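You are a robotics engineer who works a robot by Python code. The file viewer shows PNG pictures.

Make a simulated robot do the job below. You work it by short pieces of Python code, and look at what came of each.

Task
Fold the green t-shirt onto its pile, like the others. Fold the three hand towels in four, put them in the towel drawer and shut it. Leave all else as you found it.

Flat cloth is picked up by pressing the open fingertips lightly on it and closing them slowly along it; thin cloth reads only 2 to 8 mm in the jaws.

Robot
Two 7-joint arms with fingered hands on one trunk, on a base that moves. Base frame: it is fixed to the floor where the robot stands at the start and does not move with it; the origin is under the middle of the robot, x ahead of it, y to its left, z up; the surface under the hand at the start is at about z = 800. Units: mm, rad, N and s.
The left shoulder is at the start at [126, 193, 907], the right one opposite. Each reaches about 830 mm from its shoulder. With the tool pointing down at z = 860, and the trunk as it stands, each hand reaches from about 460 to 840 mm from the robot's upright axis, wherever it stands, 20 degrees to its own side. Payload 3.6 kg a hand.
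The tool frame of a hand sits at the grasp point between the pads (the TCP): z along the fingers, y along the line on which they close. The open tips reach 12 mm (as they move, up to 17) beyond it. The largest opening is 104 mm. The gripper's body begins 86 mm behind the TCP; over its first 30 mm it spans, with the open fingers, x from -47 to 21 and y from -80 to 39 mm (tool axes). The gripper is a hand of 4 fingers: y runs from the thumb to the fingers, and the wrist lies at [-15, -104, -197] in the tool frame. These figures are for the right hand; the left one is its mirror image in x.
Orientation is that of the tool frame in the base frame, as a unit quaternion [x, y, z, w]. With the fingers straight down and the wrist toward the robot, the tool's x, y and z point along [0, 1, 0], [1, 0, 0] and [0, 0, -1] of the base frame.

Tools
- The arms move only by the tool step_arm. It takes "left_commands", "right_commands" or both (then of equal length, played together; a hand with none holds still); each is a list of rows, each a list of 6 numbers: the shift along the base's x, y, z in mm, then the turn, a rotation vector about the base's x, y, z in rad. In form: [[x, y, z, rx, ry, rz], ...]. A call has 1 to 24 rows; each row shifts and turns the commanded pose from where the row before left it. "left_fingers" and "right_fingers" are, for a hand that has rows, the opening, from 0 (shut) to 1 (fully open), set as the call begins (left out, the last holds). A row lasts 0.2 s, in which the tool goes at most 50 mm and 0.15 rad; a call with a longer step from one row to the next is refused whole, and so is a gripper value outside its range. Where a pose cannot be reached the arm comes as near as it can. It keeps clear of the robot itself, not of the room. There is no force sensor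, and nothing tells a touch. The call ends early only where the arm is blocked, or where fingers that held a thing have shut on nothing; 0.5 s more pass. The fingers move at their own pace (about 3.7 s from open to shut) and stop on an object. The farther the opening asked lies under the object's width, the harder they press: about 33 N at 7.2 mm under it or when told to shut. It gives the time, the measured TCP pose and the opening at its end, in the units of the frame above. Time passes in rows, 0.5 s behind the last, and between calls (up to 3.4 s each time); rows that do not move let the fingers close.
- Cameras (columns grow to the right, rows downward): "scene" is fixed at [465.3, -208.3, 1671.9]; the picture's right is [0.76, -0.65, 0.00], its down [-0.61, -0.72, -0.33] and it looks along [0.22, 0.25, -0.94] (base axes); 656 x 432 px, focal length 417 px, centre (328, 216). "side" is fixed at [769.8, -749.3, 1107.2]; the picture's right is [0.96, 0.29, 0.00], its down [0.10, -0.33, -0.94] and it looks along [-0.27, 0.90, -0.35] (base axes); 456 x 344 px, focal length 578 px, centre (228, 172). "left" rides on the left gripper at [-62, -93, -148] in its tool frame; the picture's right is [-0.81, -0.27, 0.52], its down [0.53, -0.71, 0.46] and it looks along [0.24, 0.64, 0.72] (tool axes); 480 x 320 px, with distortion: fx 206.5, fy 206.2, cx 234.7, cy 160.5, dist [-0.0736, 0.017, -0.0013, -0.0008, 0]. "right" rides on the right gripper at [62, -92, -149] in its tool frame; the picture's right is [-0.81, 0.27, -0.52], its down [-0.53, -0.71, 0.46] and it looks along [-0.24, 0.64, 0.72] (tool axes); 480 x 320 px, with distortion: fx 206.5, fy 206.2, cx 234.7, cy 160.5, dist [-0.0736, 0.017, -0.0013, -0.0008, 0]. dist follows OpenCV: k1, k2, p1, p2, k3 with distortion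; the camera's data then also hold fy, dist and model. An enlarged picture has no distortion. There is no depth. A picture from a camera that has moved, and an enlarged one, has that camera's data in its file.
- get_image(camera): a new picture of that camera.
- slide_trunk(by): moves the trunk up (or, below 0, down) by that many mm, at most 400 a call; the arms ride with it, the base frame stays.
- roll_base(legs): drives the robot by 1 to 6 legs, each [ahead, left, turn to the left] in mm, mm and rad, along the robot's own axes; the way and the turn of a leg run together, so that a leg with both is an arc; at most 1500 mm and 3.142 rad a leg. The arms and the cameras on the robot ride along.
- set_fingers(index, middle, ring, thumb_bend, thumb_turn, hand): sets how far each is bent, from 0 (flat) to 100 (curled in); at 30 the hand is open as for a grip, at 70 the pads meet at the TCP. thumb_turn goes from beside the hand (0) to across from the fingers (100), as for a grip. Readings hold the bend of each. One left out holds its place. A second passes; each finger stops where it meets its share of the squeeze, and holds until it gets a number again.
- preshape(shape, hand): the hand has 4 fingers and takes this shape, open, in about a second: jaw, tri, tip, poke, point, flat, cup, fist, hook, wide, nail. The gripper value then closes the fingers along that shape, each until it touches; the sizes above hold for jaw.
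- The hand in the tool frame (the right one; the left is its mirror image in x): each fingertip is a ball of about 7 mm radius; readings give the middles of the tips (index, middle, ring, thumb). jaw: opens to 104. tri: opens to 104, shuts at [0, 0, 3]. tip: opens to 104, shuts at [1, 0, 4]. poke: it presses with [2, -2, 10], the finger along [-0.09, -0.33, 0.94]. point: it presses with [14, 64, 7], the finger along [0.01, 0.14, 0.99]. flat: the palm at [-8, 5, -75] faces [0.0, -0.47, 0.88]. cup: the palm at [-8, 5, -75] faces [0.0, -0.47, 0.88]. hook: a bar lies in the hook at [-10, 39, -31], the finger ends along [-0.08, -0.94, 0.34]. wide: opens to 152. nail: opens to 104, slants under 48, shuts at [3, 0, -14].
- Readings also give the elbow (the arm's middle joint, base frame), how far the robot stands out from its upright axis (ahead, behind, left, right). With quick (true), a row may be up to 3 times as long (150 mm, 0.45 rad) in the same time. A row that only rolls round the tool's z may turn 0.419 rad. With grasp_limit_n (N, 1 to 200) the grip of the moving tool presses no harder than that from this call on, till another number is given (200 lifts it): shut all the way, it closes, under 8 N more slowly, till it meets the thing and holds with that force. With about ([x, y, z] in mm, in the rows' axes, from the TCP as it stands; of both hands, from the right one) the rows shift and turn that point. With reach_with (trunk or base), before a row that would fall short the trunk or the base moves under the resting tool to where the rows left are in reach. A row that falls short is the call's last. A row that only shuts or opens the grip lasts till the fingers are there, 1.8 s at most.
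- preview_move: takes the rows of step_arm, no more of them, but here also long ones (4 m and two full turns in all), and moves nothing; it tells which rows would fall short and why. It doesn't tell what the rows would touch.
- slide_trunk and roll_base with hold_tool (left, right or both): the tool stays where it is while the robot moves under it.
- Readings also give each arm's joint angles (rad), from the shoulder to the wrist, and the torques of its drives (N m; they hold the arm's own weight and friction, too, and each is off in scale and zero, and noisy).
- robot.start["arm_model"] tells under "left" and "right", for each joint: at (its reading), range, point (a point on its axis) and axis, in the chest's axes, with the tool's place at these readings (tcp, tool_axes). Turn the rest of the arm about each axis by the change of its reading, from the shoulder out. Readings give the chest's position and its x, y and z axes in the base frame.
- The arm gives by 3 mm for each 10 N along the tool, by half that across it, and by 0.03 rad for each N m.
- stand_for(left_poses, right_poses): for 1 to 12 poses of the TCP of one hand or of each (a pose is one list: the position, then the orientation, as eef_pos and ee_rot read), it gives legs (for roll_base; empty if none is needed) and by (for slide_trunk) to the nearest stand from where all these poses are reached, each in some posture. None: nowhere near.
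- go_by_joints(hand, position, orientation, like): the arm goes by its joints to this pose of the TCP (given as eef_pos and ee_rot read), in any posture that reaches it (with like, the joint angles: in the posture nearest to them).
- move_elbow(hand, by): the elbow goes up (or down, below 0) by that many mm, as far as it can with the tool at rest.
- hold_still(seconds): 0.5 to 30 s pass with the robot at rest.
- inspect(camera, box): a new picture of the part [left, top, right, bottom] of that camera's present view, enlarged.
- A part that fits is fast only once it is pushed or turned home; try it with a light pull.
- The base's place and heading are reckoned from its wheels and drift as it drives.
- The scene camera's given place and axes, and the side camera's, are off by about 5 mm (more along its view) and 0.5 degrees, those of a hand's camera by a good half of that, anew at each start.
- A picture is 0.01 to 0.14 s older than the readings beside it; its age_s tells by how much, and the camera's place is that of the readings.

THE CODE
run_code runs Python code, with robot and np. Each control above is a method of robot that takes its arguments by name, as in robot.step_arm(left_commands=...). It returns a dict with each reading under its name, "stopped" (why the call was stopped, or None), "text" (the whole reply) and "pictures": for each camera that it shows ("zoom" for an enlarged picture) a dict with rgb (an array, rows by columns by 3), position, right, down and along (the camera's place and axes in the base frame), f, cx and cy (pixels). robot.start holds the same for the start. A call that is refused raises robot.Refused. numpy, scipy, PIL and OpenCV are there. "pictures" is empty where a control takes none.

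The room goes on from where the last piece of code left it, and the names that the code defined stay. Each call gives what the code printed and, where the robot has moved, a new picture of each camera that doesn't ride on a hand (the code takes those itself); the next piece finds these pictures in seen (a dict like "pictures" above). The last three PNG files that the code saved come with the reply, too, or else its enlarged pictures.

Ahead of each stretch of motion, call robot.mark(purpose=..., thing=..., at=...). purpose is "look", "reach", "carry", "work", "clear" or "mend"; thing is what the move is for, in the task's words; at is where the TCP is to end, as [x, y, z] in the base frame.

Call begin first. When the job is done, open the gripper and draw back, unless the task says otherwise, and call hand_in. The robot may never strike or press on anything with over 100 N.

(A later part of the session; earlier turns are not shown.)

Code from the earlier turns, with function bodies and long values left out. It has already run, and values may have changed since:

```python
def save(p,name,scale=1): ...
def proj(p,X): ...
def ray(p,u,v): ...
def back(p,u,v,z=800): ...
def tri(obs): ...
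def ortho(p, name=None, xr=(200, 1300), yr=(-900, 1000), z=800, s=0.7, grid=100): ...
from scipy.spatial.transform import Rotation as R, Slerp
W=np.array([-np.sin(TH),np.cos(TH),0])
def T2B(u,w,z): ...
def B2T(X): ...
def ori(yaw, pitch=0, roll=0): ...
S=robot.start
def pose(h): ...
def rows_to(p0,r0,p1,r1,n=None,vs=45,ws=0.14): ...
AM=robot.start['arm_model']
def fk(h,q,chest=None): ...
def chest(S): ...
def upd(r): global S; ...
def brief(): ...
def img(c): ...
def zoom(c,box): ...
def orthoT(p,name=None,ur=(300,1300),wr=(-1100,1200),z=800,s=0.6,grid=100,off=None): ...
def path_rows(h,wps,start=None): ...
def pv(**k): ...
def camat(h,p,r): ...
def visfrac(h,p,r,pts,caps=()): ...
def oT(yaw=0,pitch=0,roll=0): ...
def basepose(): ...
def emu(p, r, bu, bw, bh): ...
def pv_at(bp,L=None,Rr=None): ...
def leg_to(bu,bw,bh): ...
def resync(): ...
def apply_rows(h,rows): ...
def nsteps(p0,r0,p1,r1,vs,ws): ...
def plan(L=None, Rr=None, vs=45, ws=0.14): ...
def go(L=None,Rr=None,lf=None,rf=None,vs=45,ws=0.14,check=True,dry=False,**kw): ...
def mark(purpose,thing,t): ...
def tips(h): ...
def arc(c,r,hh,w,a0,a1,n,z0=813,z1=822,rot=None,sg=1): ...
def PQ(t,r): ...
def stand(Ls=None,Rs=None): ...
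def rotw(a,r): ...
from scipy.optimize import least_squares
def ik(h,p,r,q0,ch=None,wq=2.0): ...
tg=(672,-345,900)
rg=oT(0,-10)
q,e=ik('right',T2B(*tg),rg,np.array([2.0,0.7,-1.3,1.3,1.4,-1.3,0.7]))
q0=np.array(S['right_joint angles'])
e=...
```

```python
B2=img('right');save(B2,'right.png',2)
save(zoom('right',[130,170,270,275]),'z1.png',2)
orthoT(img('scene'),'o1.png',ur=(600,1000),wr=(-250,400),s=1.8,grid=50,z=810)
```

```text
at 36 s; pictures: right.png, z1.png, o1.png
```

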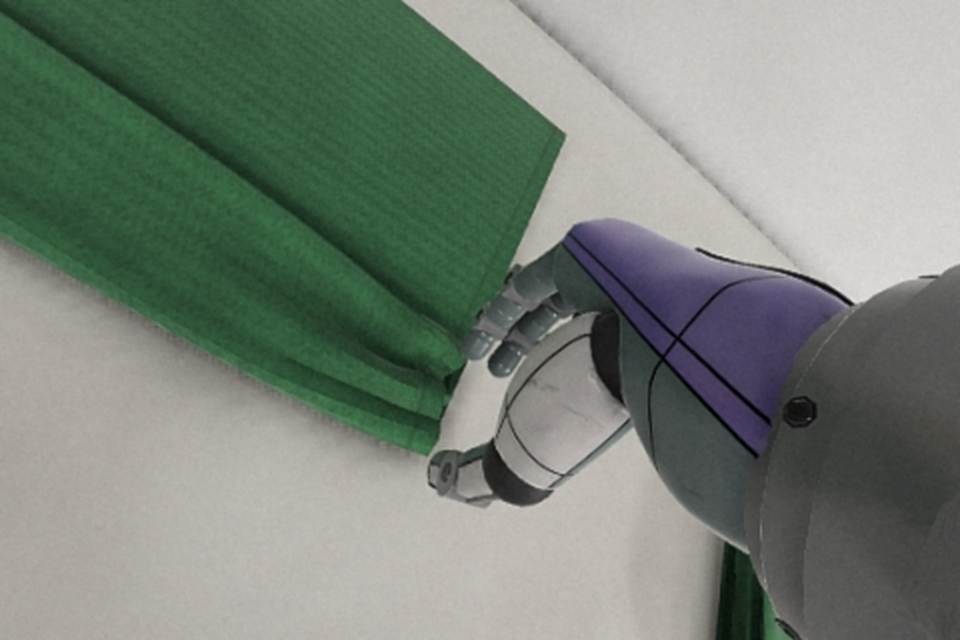

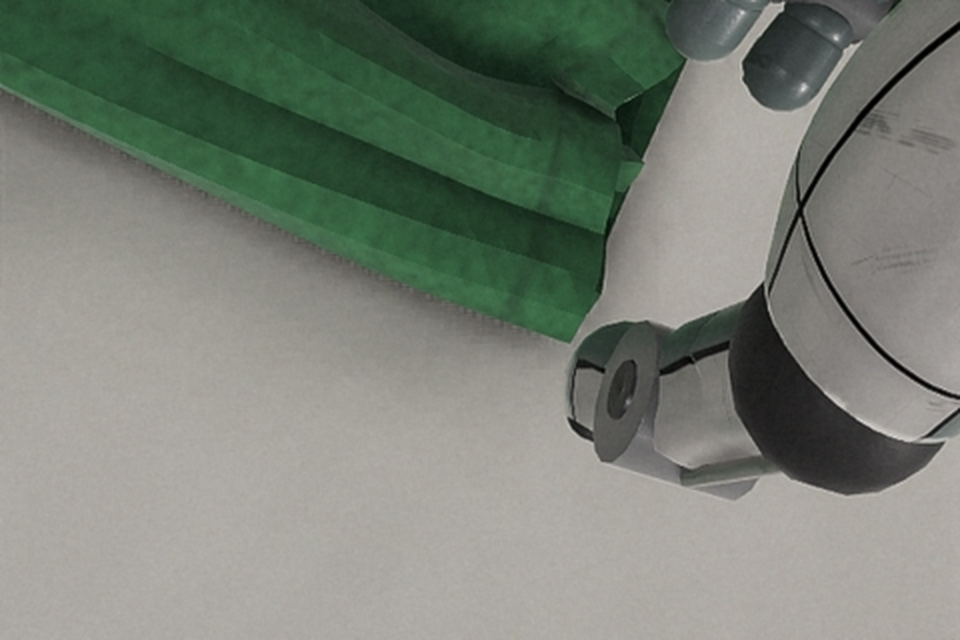

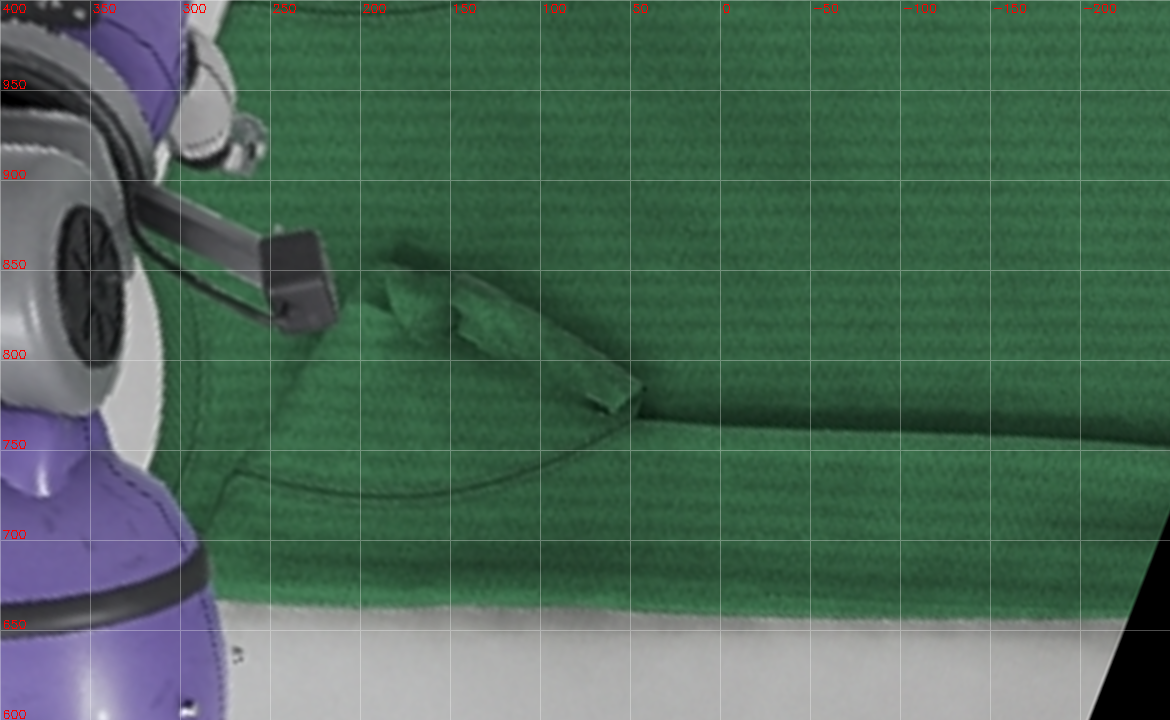

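```python
mark('work','green t-shirt',(915,135,821))
go([((765,135,860),oT()),((765,135,821.5),oT(),3)],[((676,-338,860),oT(0,-10)),((676,-338,826),oT(0,-10),3)],lf=0.33,rf=0.33)
upd(robot.roll_base(legs=[[150,0,0]]));resync();brief();print(basepose())
A=img('left');B=img('right');save(A,'left.png',2);save(B,'right.png',2)
orthoT(img('scene'),'o1.png',ur=(600,1000),wr=(-250,400),s=1.8,grid=50,z=810)
```

```text
left at [764.9 135.3 821.5] err [-0.1  0.3  0. ] ang 0.4 open 33.5
right at [ 676.2 -337.7  826.8] err [0.2 0.3 0.8] ang 0.3 open 36.0
left T [914.1 134.8 820.9] B [907.0, -176.5, 820.9] open 33.5 q [ 1.63  0.27 -0.61  0.85  0.5  -1.13  0.26] elb [525. 200. 986.]
right T [ 825.  -338.5  825.9] B [665.7, -593.3, 825.9] open 34.5 q [ 1.84  0.78 -1.31  1.24  1.14 -1.13  0.49] elb [ 483. -451. 1049.]
base [137.8, -114.1, -0.336] chest [197.0, -134.8, 1121.3] [0.8006, -0.278, -0.5308] trunk [-343.0, 193.0] out [810.0, 280.0, 330.0, 460.0] clock 39.5
(np.float64(167.87566741310997), np.float64(-61.84990129824695), np.float64(0.1486180836043367))
at 39 s; pictures: scene, side, left.png, right.png, o1.png
```

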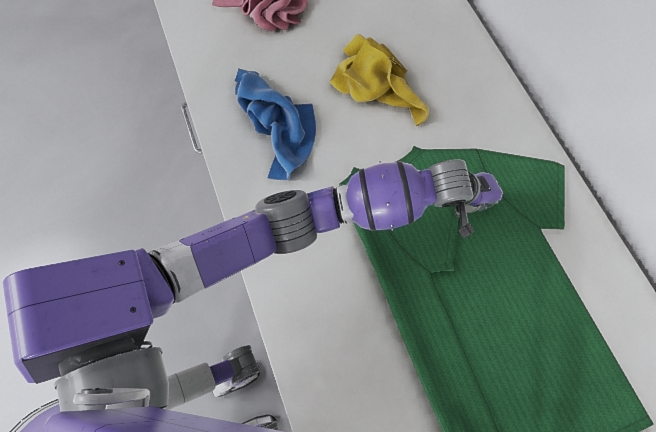

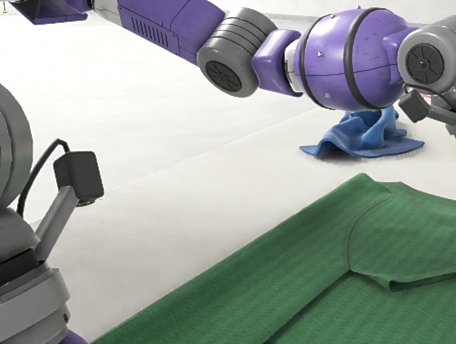

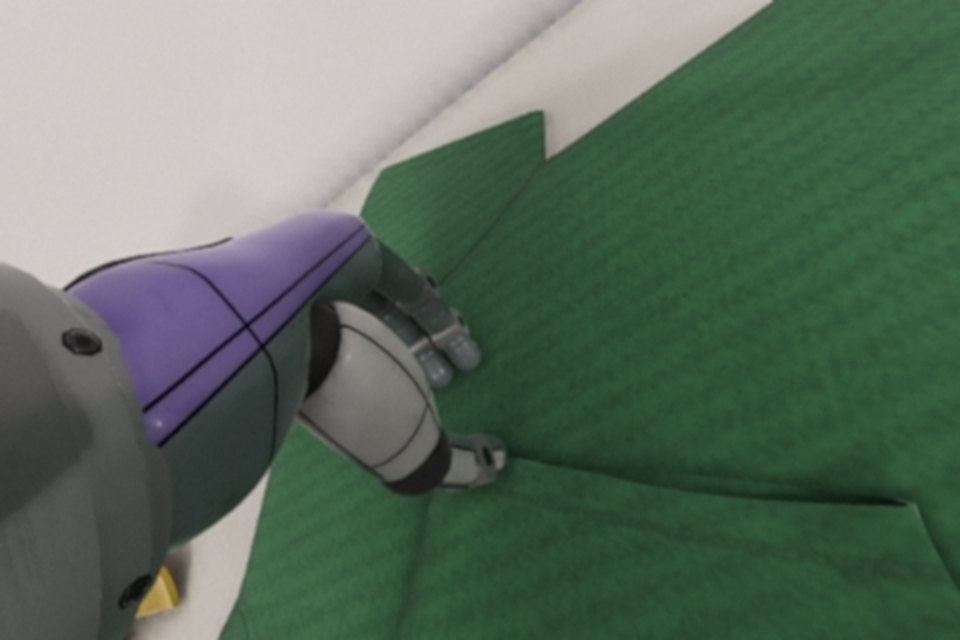

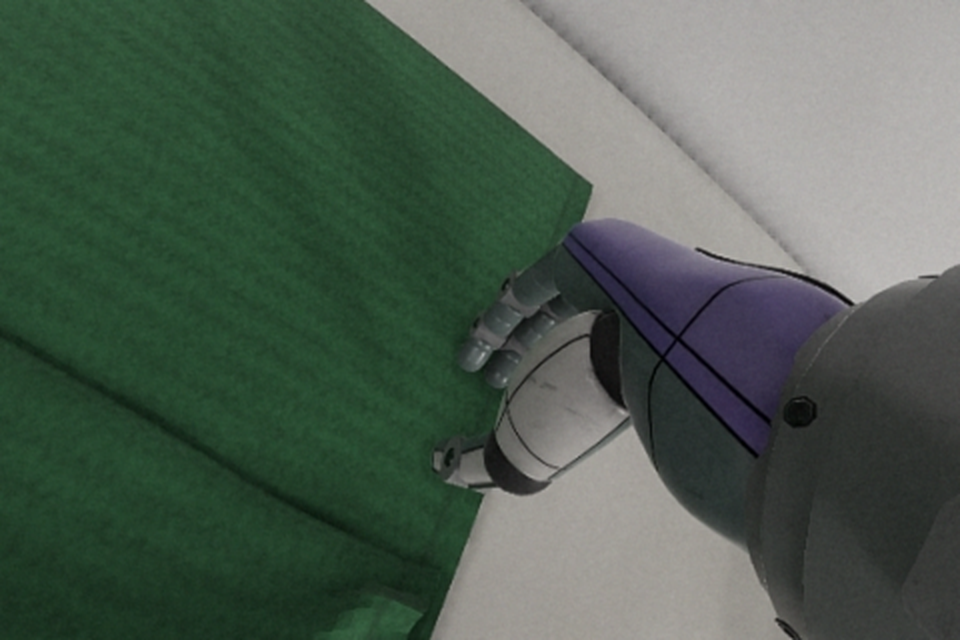

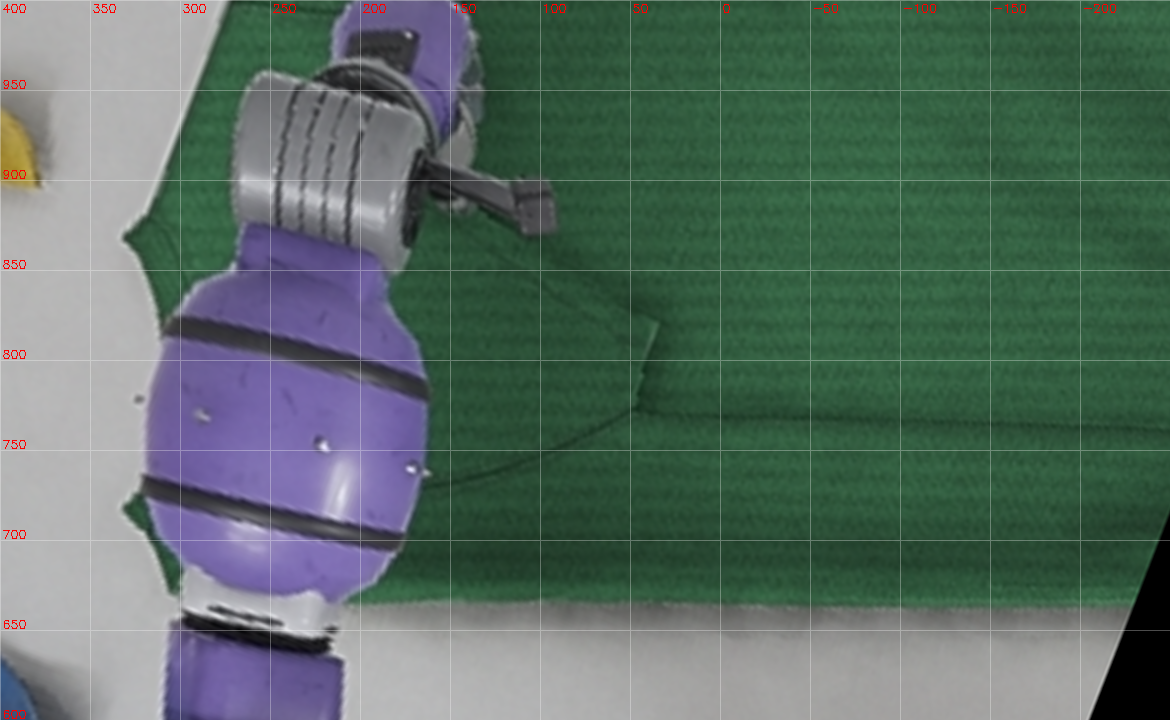

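```python
mark('reach','green t-shirt',(1121,146,835))
go([((913,146,836),oT(-32))],[((797,-343,836),oT(0,0))])
upd(robot.roll_base(legs=[leg_to(375,-62,0)]));resync();brief();print(basepose())
A=img('left');B=img('right');save(A,'left.png',2);save(B,'right.png',2)
```

```text
left at [912.9 145.4 836.5] err [-0.1 -0.6  0.5] ang 0.2 open 33.5
right at [ 796.6 -343.5  836.7] err [-0.4 -0.5  0.7] ang 0.2 open 34.5
left T [1119.4  142.2  835.9] B [1103.1, -237.7, 835.9] open 33.5 q [ 1.79  0.25 -0.51  0.49  0.93 -1.11 -0.64] elb [ 750.  195. 1034.]
right T [1000.1 -346.2  835.8] B [828.3, -658.7, 835.8] open 34.5 q [ 1.76  0.97 -1.29  1.59  0.96 -1.02  0.71] elb [ 639. -497. 1046.]
base [334.7, -182.6, -0.341] chest [390.5, -203.0, 1121.3] [0.799, -0.2826, -0.5308] trunk [-343.0, 193.0] out [820.0, 280.0, 350.0, 510.0] clock 42.6
(np.float64(376.34924629702624), np.float64(-61.05812649975645), np.float64(-0.1378608139610762))
at 43 s; pictures: scene, side, left.png, right.png
```

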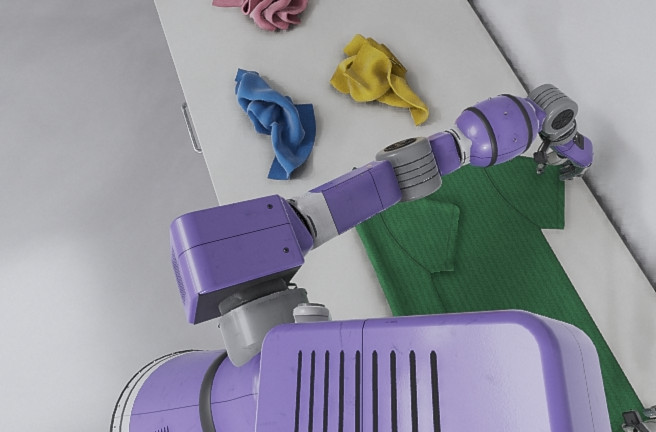

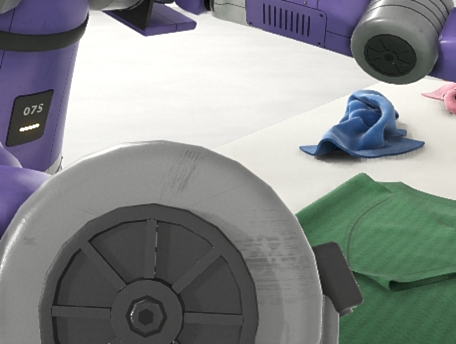

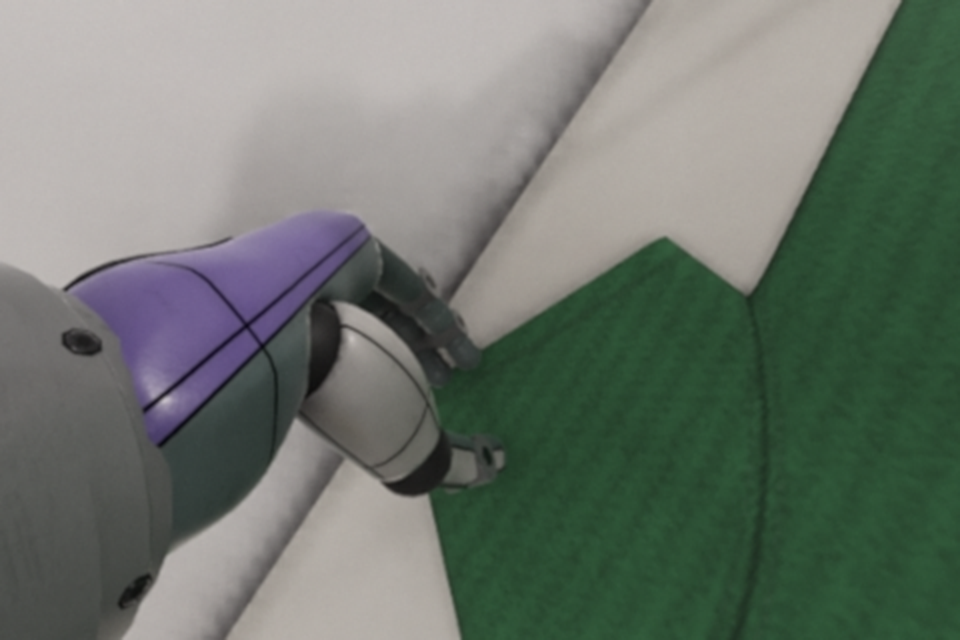

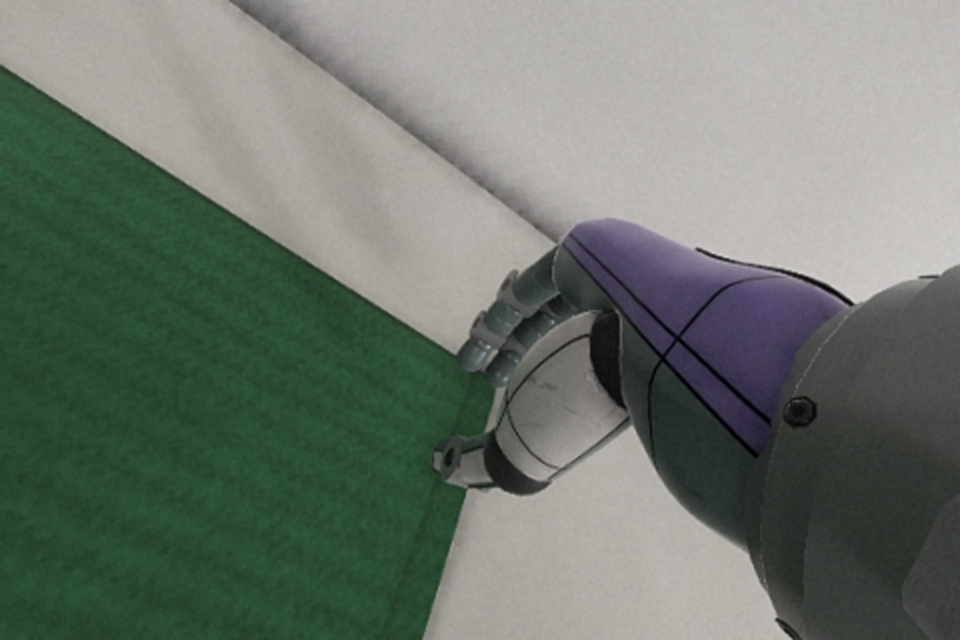

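```python
def bk(p,pts,z=803,sc=2): return np.array([B2T(back(p,x/sc,y/sc,z)) for x,y in pts]).round(1)
print(bk(A,[(666,237),(751,295),(487,347),(430,495),(461,638),(900,3)]))
print(bk(B,[(2,66),(455,353),(466,490),(424,638)]))
print(tips('left').round(1),tips('right').round(1))
```

```text
[[1093.7   21.6  803. ]
 [1046.5   41.5  803. ]
 [1154.4  113.5  803. ]
 [1133.7  195.2  803. ]
 [1080.7  229.8  803. ]
 [1044.1 -140.2  803. ]]
[[1042.8  -94.5  803. ]
 [1042.8 -344.2  803. ]
 [ 975.8 -374.8  803. ]
 [ 913.5 -375.5  803. ]]
[[1136.6  124.8  831.7]
 [1145.2  138.7  831.6]
 [1155.1  152.   836.3]
 [1098.6  155.7  833.1]] [[1024.8 -340.3  831.9]
 [1024.4 -357.5  831.9]
 [1024.9 -374.3  835.9]
 [ 975.7 -345.8  833.5]]
at 43 s; pictures: none, as the robot has not moved
```

```python
mark('reach','green t-shirt',(1129,136,811))
go([((1129,136,820),oT(-32,1)),((1129,136,811),oT(-32,1),2)],[((1010,-346,820),oT(0,1)),((1010,-346,811),oT(0,1),2)])
mark('work','green t-shirt',(1115,145,811))
go([((1115,145,811),None,6),((1115,145,811),None,3)],[((994,-346,811),None,6),((994,-346,811),None,3)],lf=0,rf=0)
print(S['left_fingertips'],S['right_fingertips'],S['left_bend'],S['right_bend'])
A=zoom('left',[170,110,380,250]);B=zoom('right',[100,110,310,250]);save(A,'left.png',2);save(B,'right.png',2)
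```

```text
Traceback (most recent call last):
  File "code32", line 3, in <module>
    go([((1129,136,820),oT(-32,1)),((1129,136,811),oT(-32,1),2)],[((1010,-346,820),oT(0,1)),((1010,-346,811),oT(0,1),2)])
    ~~^^^^^^^^^^^^^^^^^^^^^^^^^^^^^^^^^^^^^^^^^^^^^^^^^^^^^^^^^^^^^^^^^^^^^^^^^^^^^^^^^^^^^^^^^^^^^^^^^^^^^^^^^^^^^^^^^^^
  File "code16", line 40, in go
    if not all('every' in x for x in o): raise RuntimeError('not in reach: '+str(o))
                                         ^^^^^^^^^^^^^^^^^^^^^^^^^^^^^^^^^^^^^^^^^^^
RuntimeError: not in reach: ['left hand would fall short: row 1 (row 1: the arm is stretched; short by 4.0 mm and 0.0 rad; the last pose is in reach with the trunk moved by -50.0 mm; with reach_with the robot looks for a place from which the rows are in reach)']
at 43 s; pictures: scene, side
```

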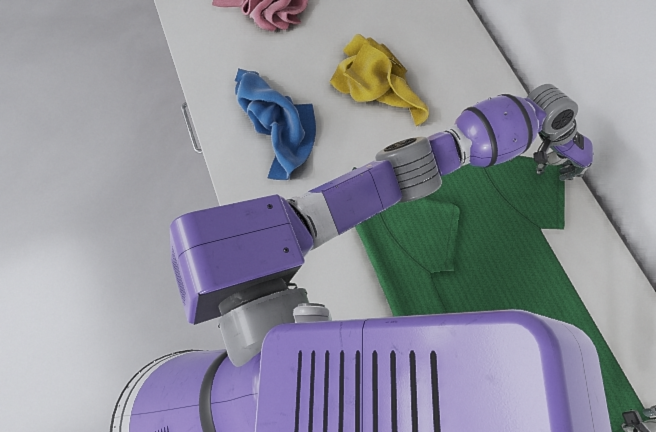

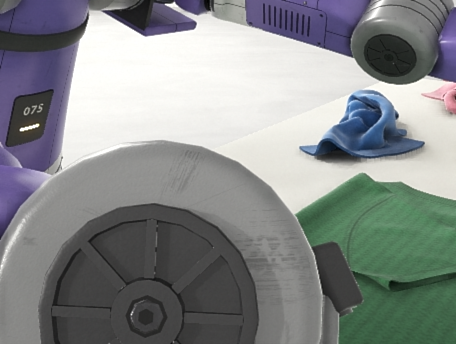

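```python
rL=oT(-29,3)
mark('reach','green t-shirt',(1128,136,811))
go([((1127,136,820),rL),((1128,136,811),rL,2)],[((1010,-346,820),oT(0,1)),((1010,-346,811),oT(0,1),2)])
mark('work','green t-shirt',(1115,145,811))
go([((1114,144,811),oT(-29,1),6),((1114,144,811),None,3)],[((994,-346,811),None,6),((994,-346,811),None,3)],lf=0,rf=0)
print(S['left_fingertips'],S['right_fingertips'],S['left_bend'],S['right_bend'])
A=zoom('left',[170,110,380,250]);B=zoom('right',[100,110,310,250]);save(A,'left.png',2);save(B,'right.png',2)
```

```text
left at [1127.9  135.8  814.9] err [-0.1 -0.2  3.9] ang 0.2 open 33.8
right at [1010.1 -345.6  815.2] err [0.1 0.4 4.2] ang 0.3 open 34.5
left at [1114.7  143.1  815.2] err [ 0.7 -0.9  4.2] ang 0.4 open 0.0
right at [ 994.7 -345.2  816. ] err [0.7 0.8 5. ] ang 0.4 open 0.0
[[-6.7, 0.7, 4.4], [11.7, 2.9, 5.1], [26.8, -1.5, 0.8], [2.6, -5.5, 1.8]] [[5.6, 5.7, 4.3], [-11.1, 3.5, 5.1], [-28.5, -0.6, 0.8], [-1.5, -8.6, 3.3]] [71.0, 71.0, 72.0, 72.0, 100.0] [67.0, 70.0, 72.0, 70.0, 100.0]
at 46 s; pictures: scene, side, left.png, right.png
```

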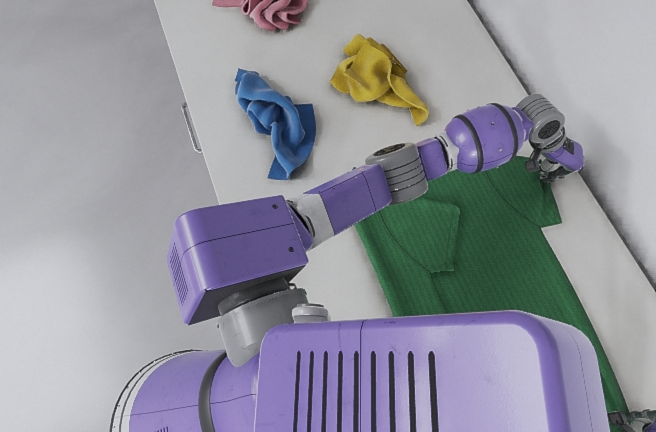

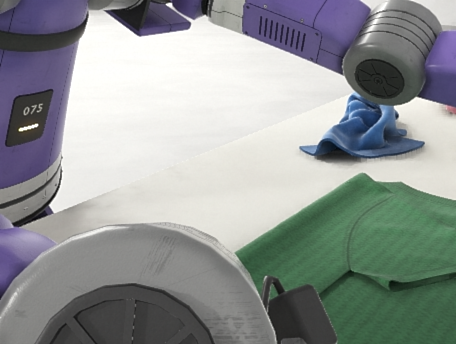

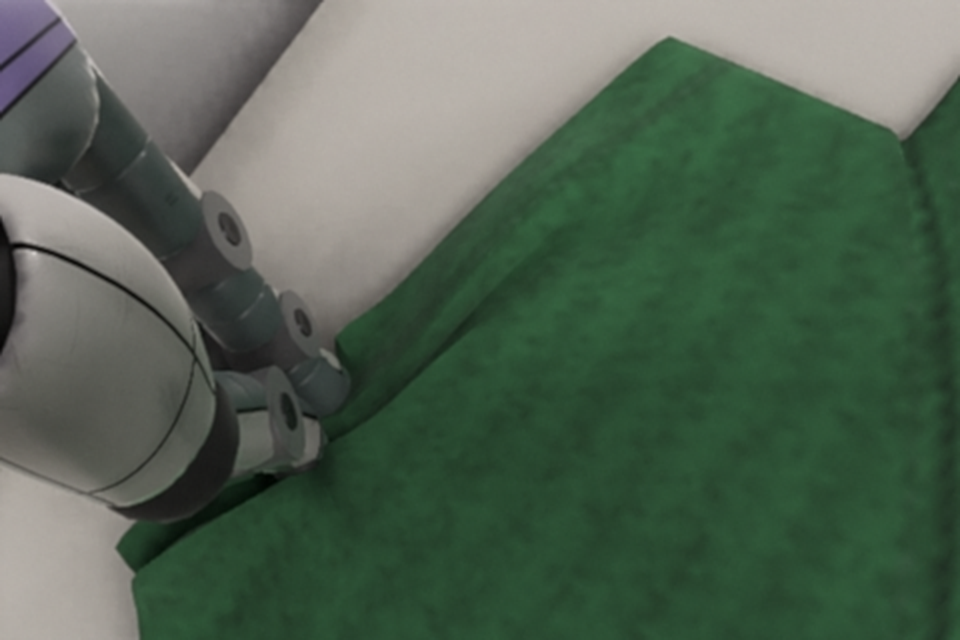

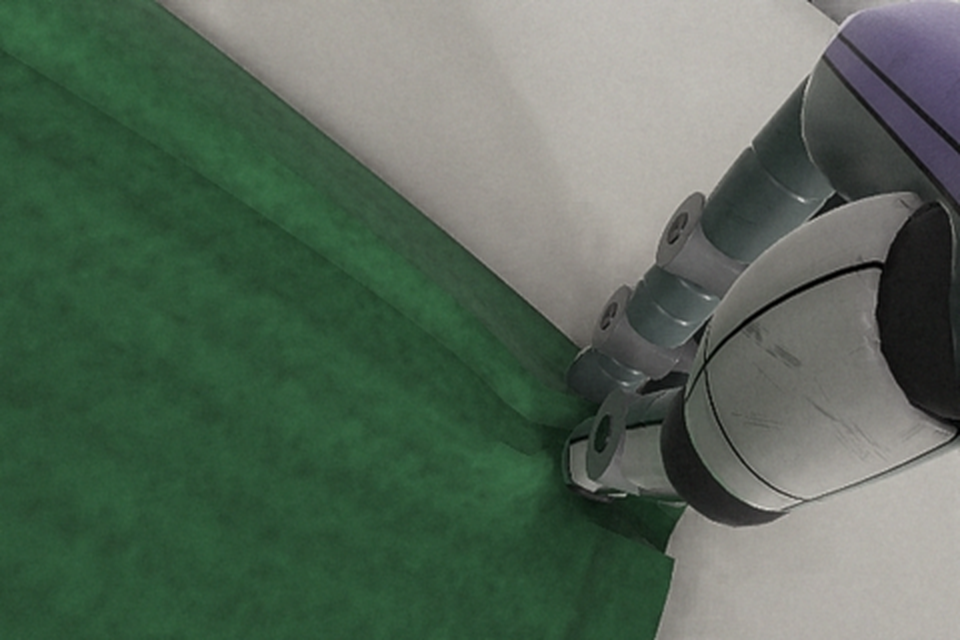

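```python
go([((1112,144,842),None,3)],[((992,-346,828),None,3)])
print(S['left_fingertips'],S['right_fingertips'],S['left_bend'],S['right_bend'])
A=zoom('left',[170,110,380,250]);B=zoom('right',[100,110,310,250]);save(A,'left.png',2);save(B,'right.png',2)
```

```text
left at [1112.4  143.9  842.9] err [ 0.4 -0.1  0.9] ang 0.2 open 0.0
right at [ 992.4 -346.1  828.3] err [ 0.4 -0.1  0.3] ang 0.2 open 0.0
[[-5.7, 0.5, 3.2], [11.0, 3.1, 6.0], [26.8, -1.5, 0.8], [2.8, -4.6, 1.8]] [[6.3, 3.7, 3.5], [-11.4, 4.2, 5.4], [-28.5, -0.6, 0.8], [-2.1, -6.8, 3.4]] [71.0, 70.0, 72.0, 72.0, 100.0] [70.0, 70.0, 72.0, 70.0, 100.0]
at 47 s; pictures: scene, side, left.png, right.png
```

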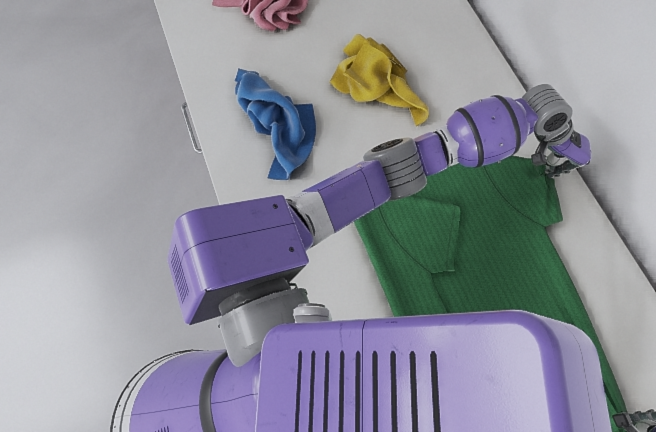

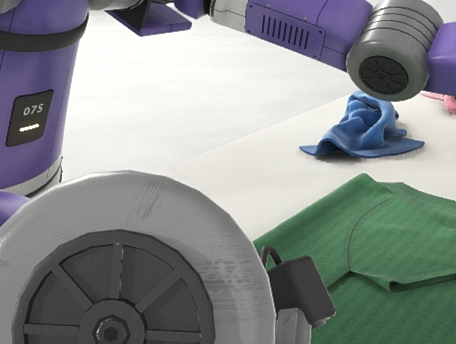

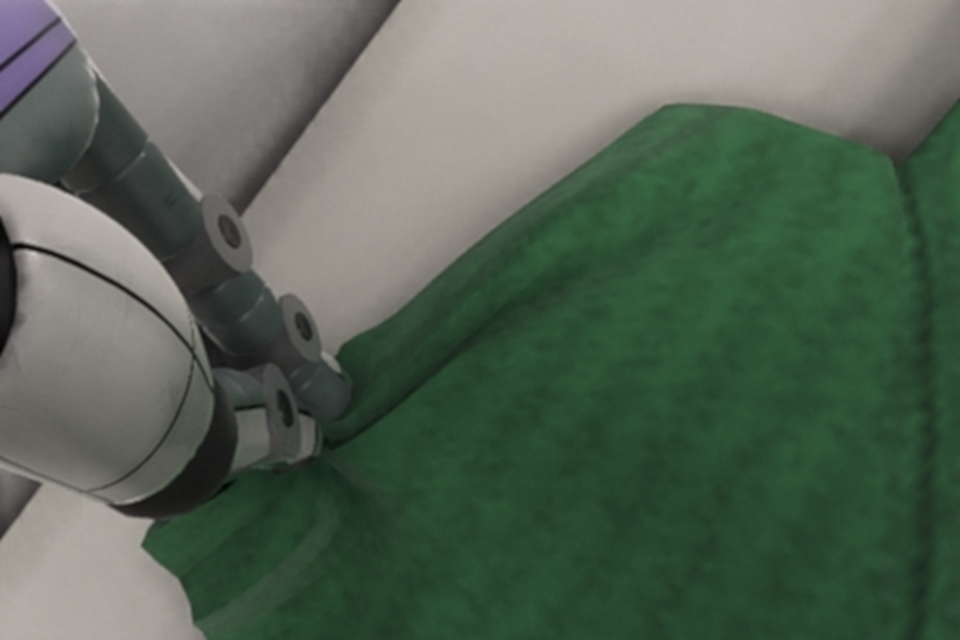

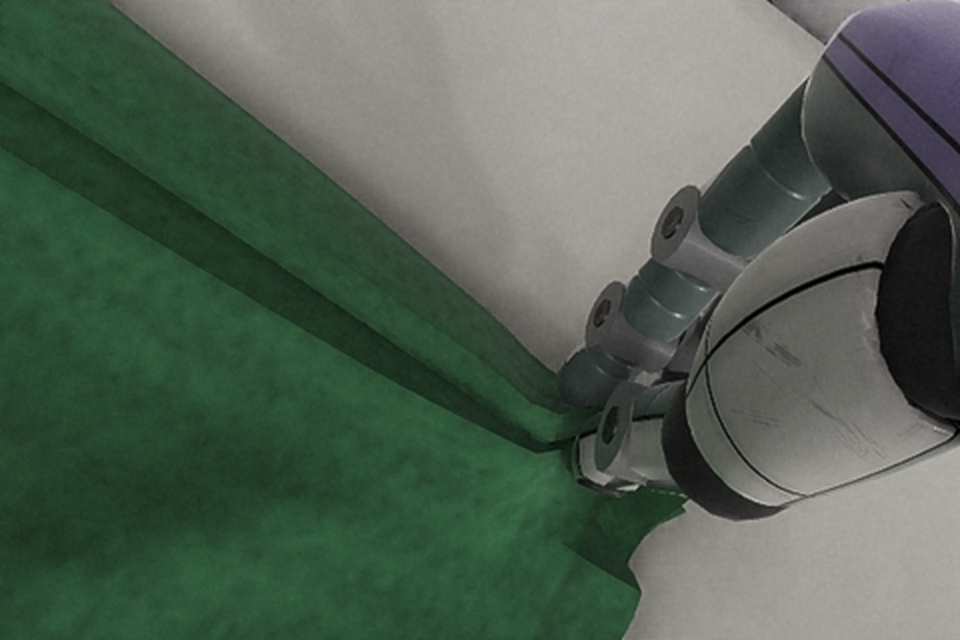

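```python
def rotL(a): return rotw(45*a/np.pi,oT(-29+14*a/np.pi,1))
def rotR(a): return oT(0,50*a/np.pi)
mark('work','green t-shirt',(772,146,830))
La=[((940+174*np.cos(a),145,815+15*a/np.pi+152*np.sin(a)),rotL(a),1) for a in np.radians(np.arange(20,91,10))]
Ra=[((938+55*np.cos(a),-346,815+12*a/np.pi+48*np.sin(a)),rotR(a),1) for a in np.radians(np.arange(20,91,10))]
go(La,Ra)
upd(robot.roll_base(legs=[[-130,0,0]],hold_tool='both'));resync();brief();print(basepose())
Lb=[((940+166*np.cos(a),146,815+15*a/np.pi+152*np.sin(a)),rotL(a),1) for a in np.radians(np.arange(100,181,10))]
Rb=[((938+52*np.cos(a),-346,815+12*a/np.pi+48*np.sin(a)),rotR(a),1) for a in np.radians(np.arange(100,181,10))]
go(Lb,Rb,dry=True)
A=img('left');B=img('right');save(A,'left.png',2);save(B,'right.png',2)
```

```text
left at [939.7 144.7 974.9] err [-0.3 -0.3  0.4] ang 0.3 open 0.0
right at [ 938.  -345.5  869.6] err [0.  0.5 0.6] ang 0.3 open 0.0
left T [939.8 144.8 975.3] B [934.5, -175.6, 975.3] open 0.0 q [ 1.45  0.56 -0.41  1.6   0.7  -1.19 -0.01] elb [551. 286. 962.]
right T [ 938.3 -344.9  869.5] B [770.5, -637.0, 869.5] open 0.0 q [ 1.67  0.97 -1.26  1.58  0.45 -0.7   1.03] elb [ 506. -495. 1030.]
base [207.1, -136.2, -0.34] chest [267.8, -159.1, 1121.2] [0.7995, -0.2824, -0.5301] trunk [-343.0, 194.0] out [730.0, 280.0, 420.0, 500.0] clock 52.5
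(np.float64(240.58175862350853), np.float64(-59.67635559934829), np.float64(-0.0805650344479929))
9 ['every row is in reach']
at 53 s; pictures: scene, side, left.png, right.png
```

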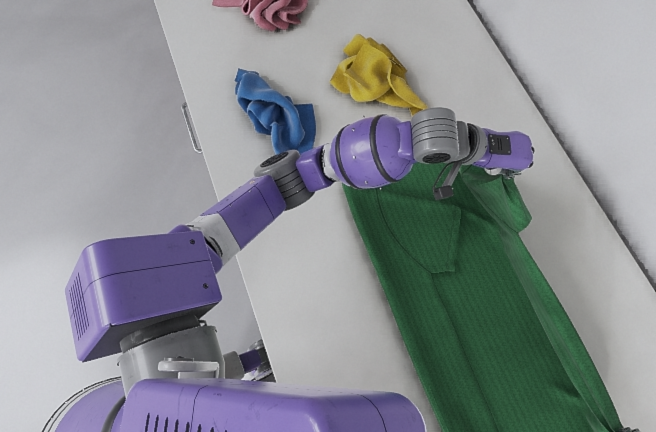

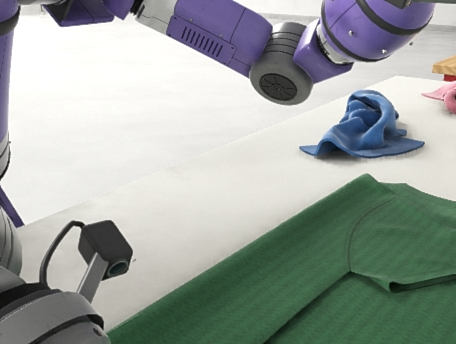

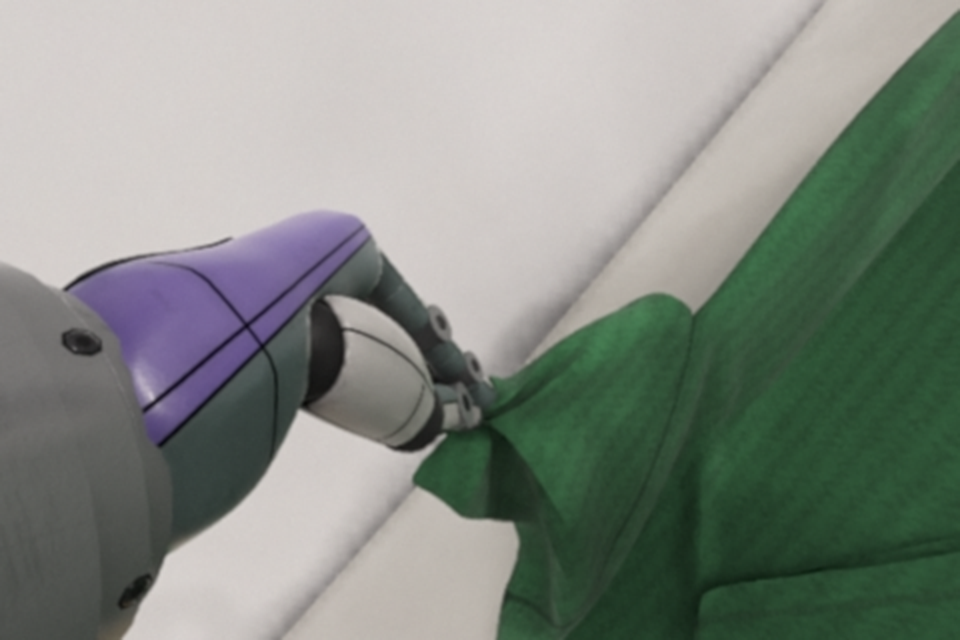

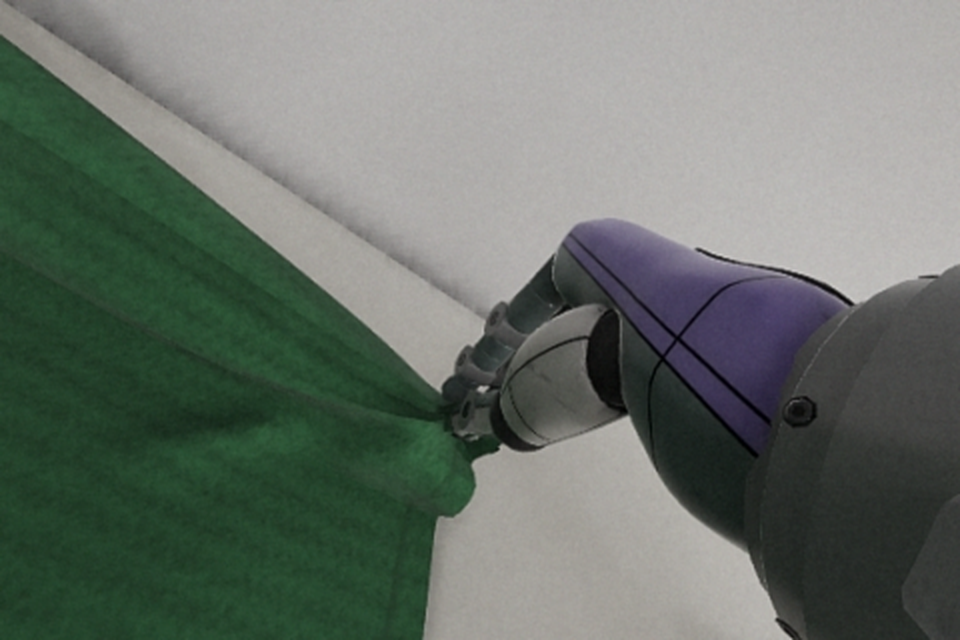

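```python
go(Lb,Rb)
A=img('left');B=img('right');save(A,'left.png',2);save(B,'right.png',2)
orthoT(img('scene'),'o1.png',ur=(550,1100),wr=(-400,400),s=1.5,grid=50,z=808)
```

```text
left at [774.6 146.4 829.5] err [ 0.6  0.4 -0.5] ang 0.3 open 0.0
right at [ 886.6 -346.1  827.5] err [ 0.6 -0.1  0.5] ang 0.2 open 0.0
at 56 s; pictures: scene, side, left.png, right.png, o1.png
```

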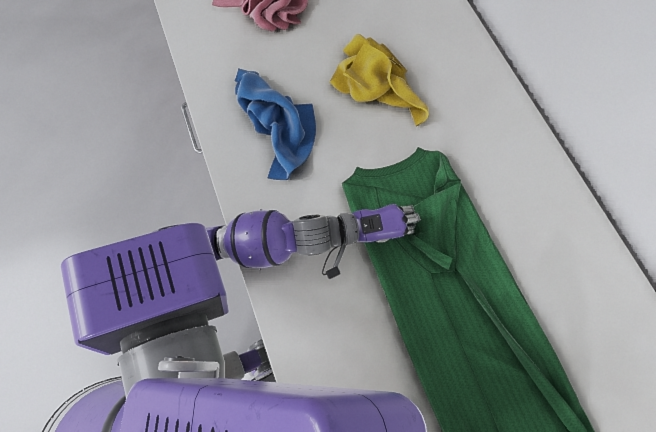

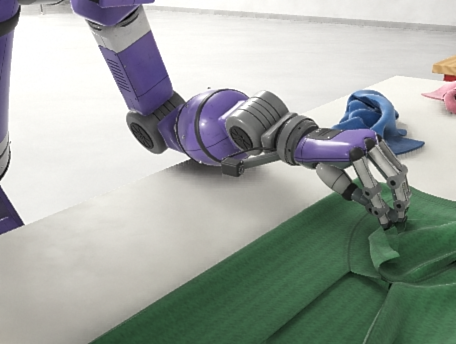

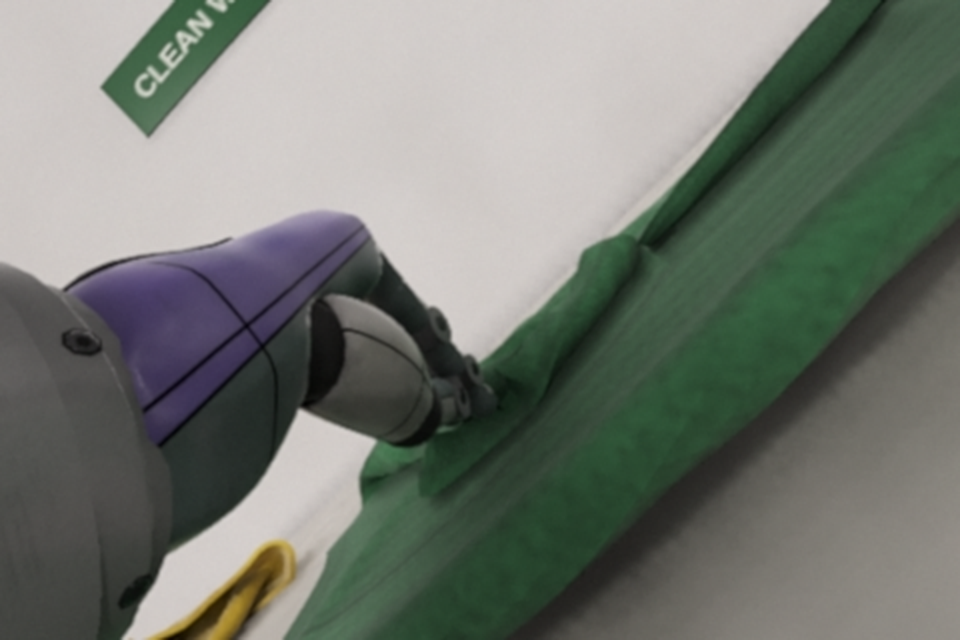

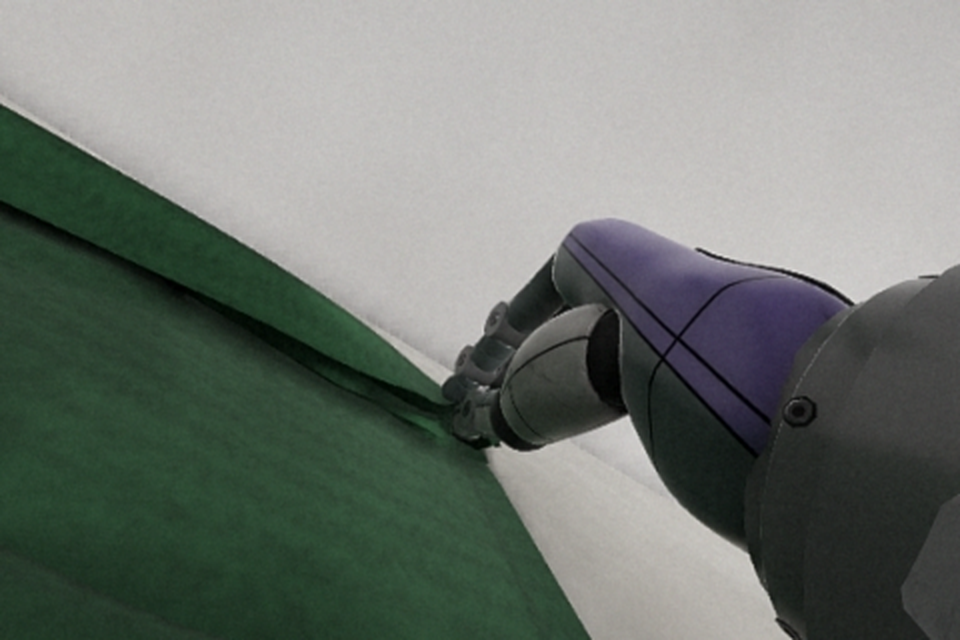

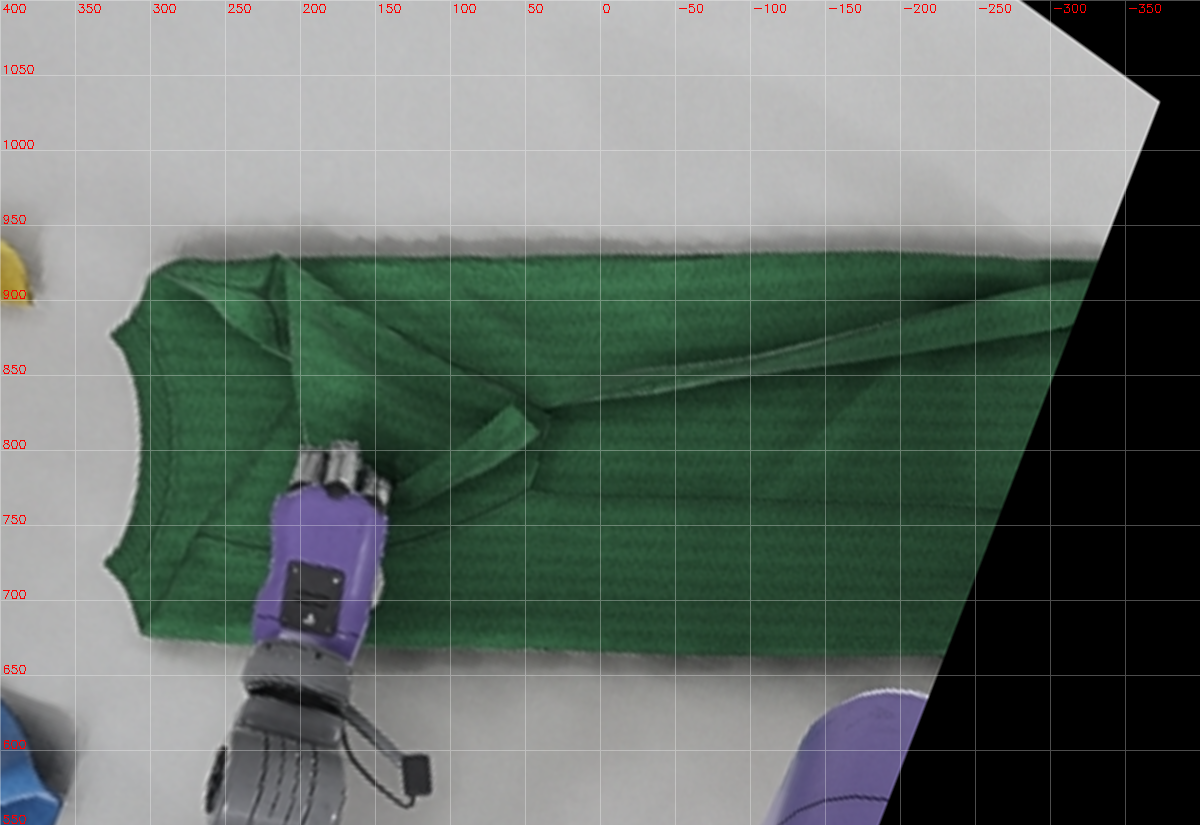

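```python
brief();print(S['left_joint torques'])
save(zoom('scene',[330,130,500,300]),'z1.png',2)
save(zoom('side',[300,170,456,320]),'z2.png',2)
save(zoom('side',[100,70,300,220]),'z3.png',2)
```

```text
left T [774.6 146.4 829.5] B [779.2, -119.2, 829.5] open 0.0 q [ 0.36  0.51 -0.1   2.19  0.01 -0.49  0.28] elb [298. 281. 836.]
right T [ 886.6 -346.1  827.5] B [721.3, -620.9, 827.5] open 0.0 q [ 1.05  0.99 -0.92  1.74 -0.77 -0.63  1.86] elb [ 427. -503.  951.]
base [207.4, -136.2, -0.34] chest [268.5, -159.3, 1121.2] [0.7993, -0.2824, -0.5305] trunk [-343.0, 194.0] out [660.0, 280.0, 410.0, 520.0] clock 55.7
[6.43, 5.15, 3.65, 6.27, -0.09, 0.76, -0.01]
at 59 s; pictures: z1.png, z2.png, z3.png
```

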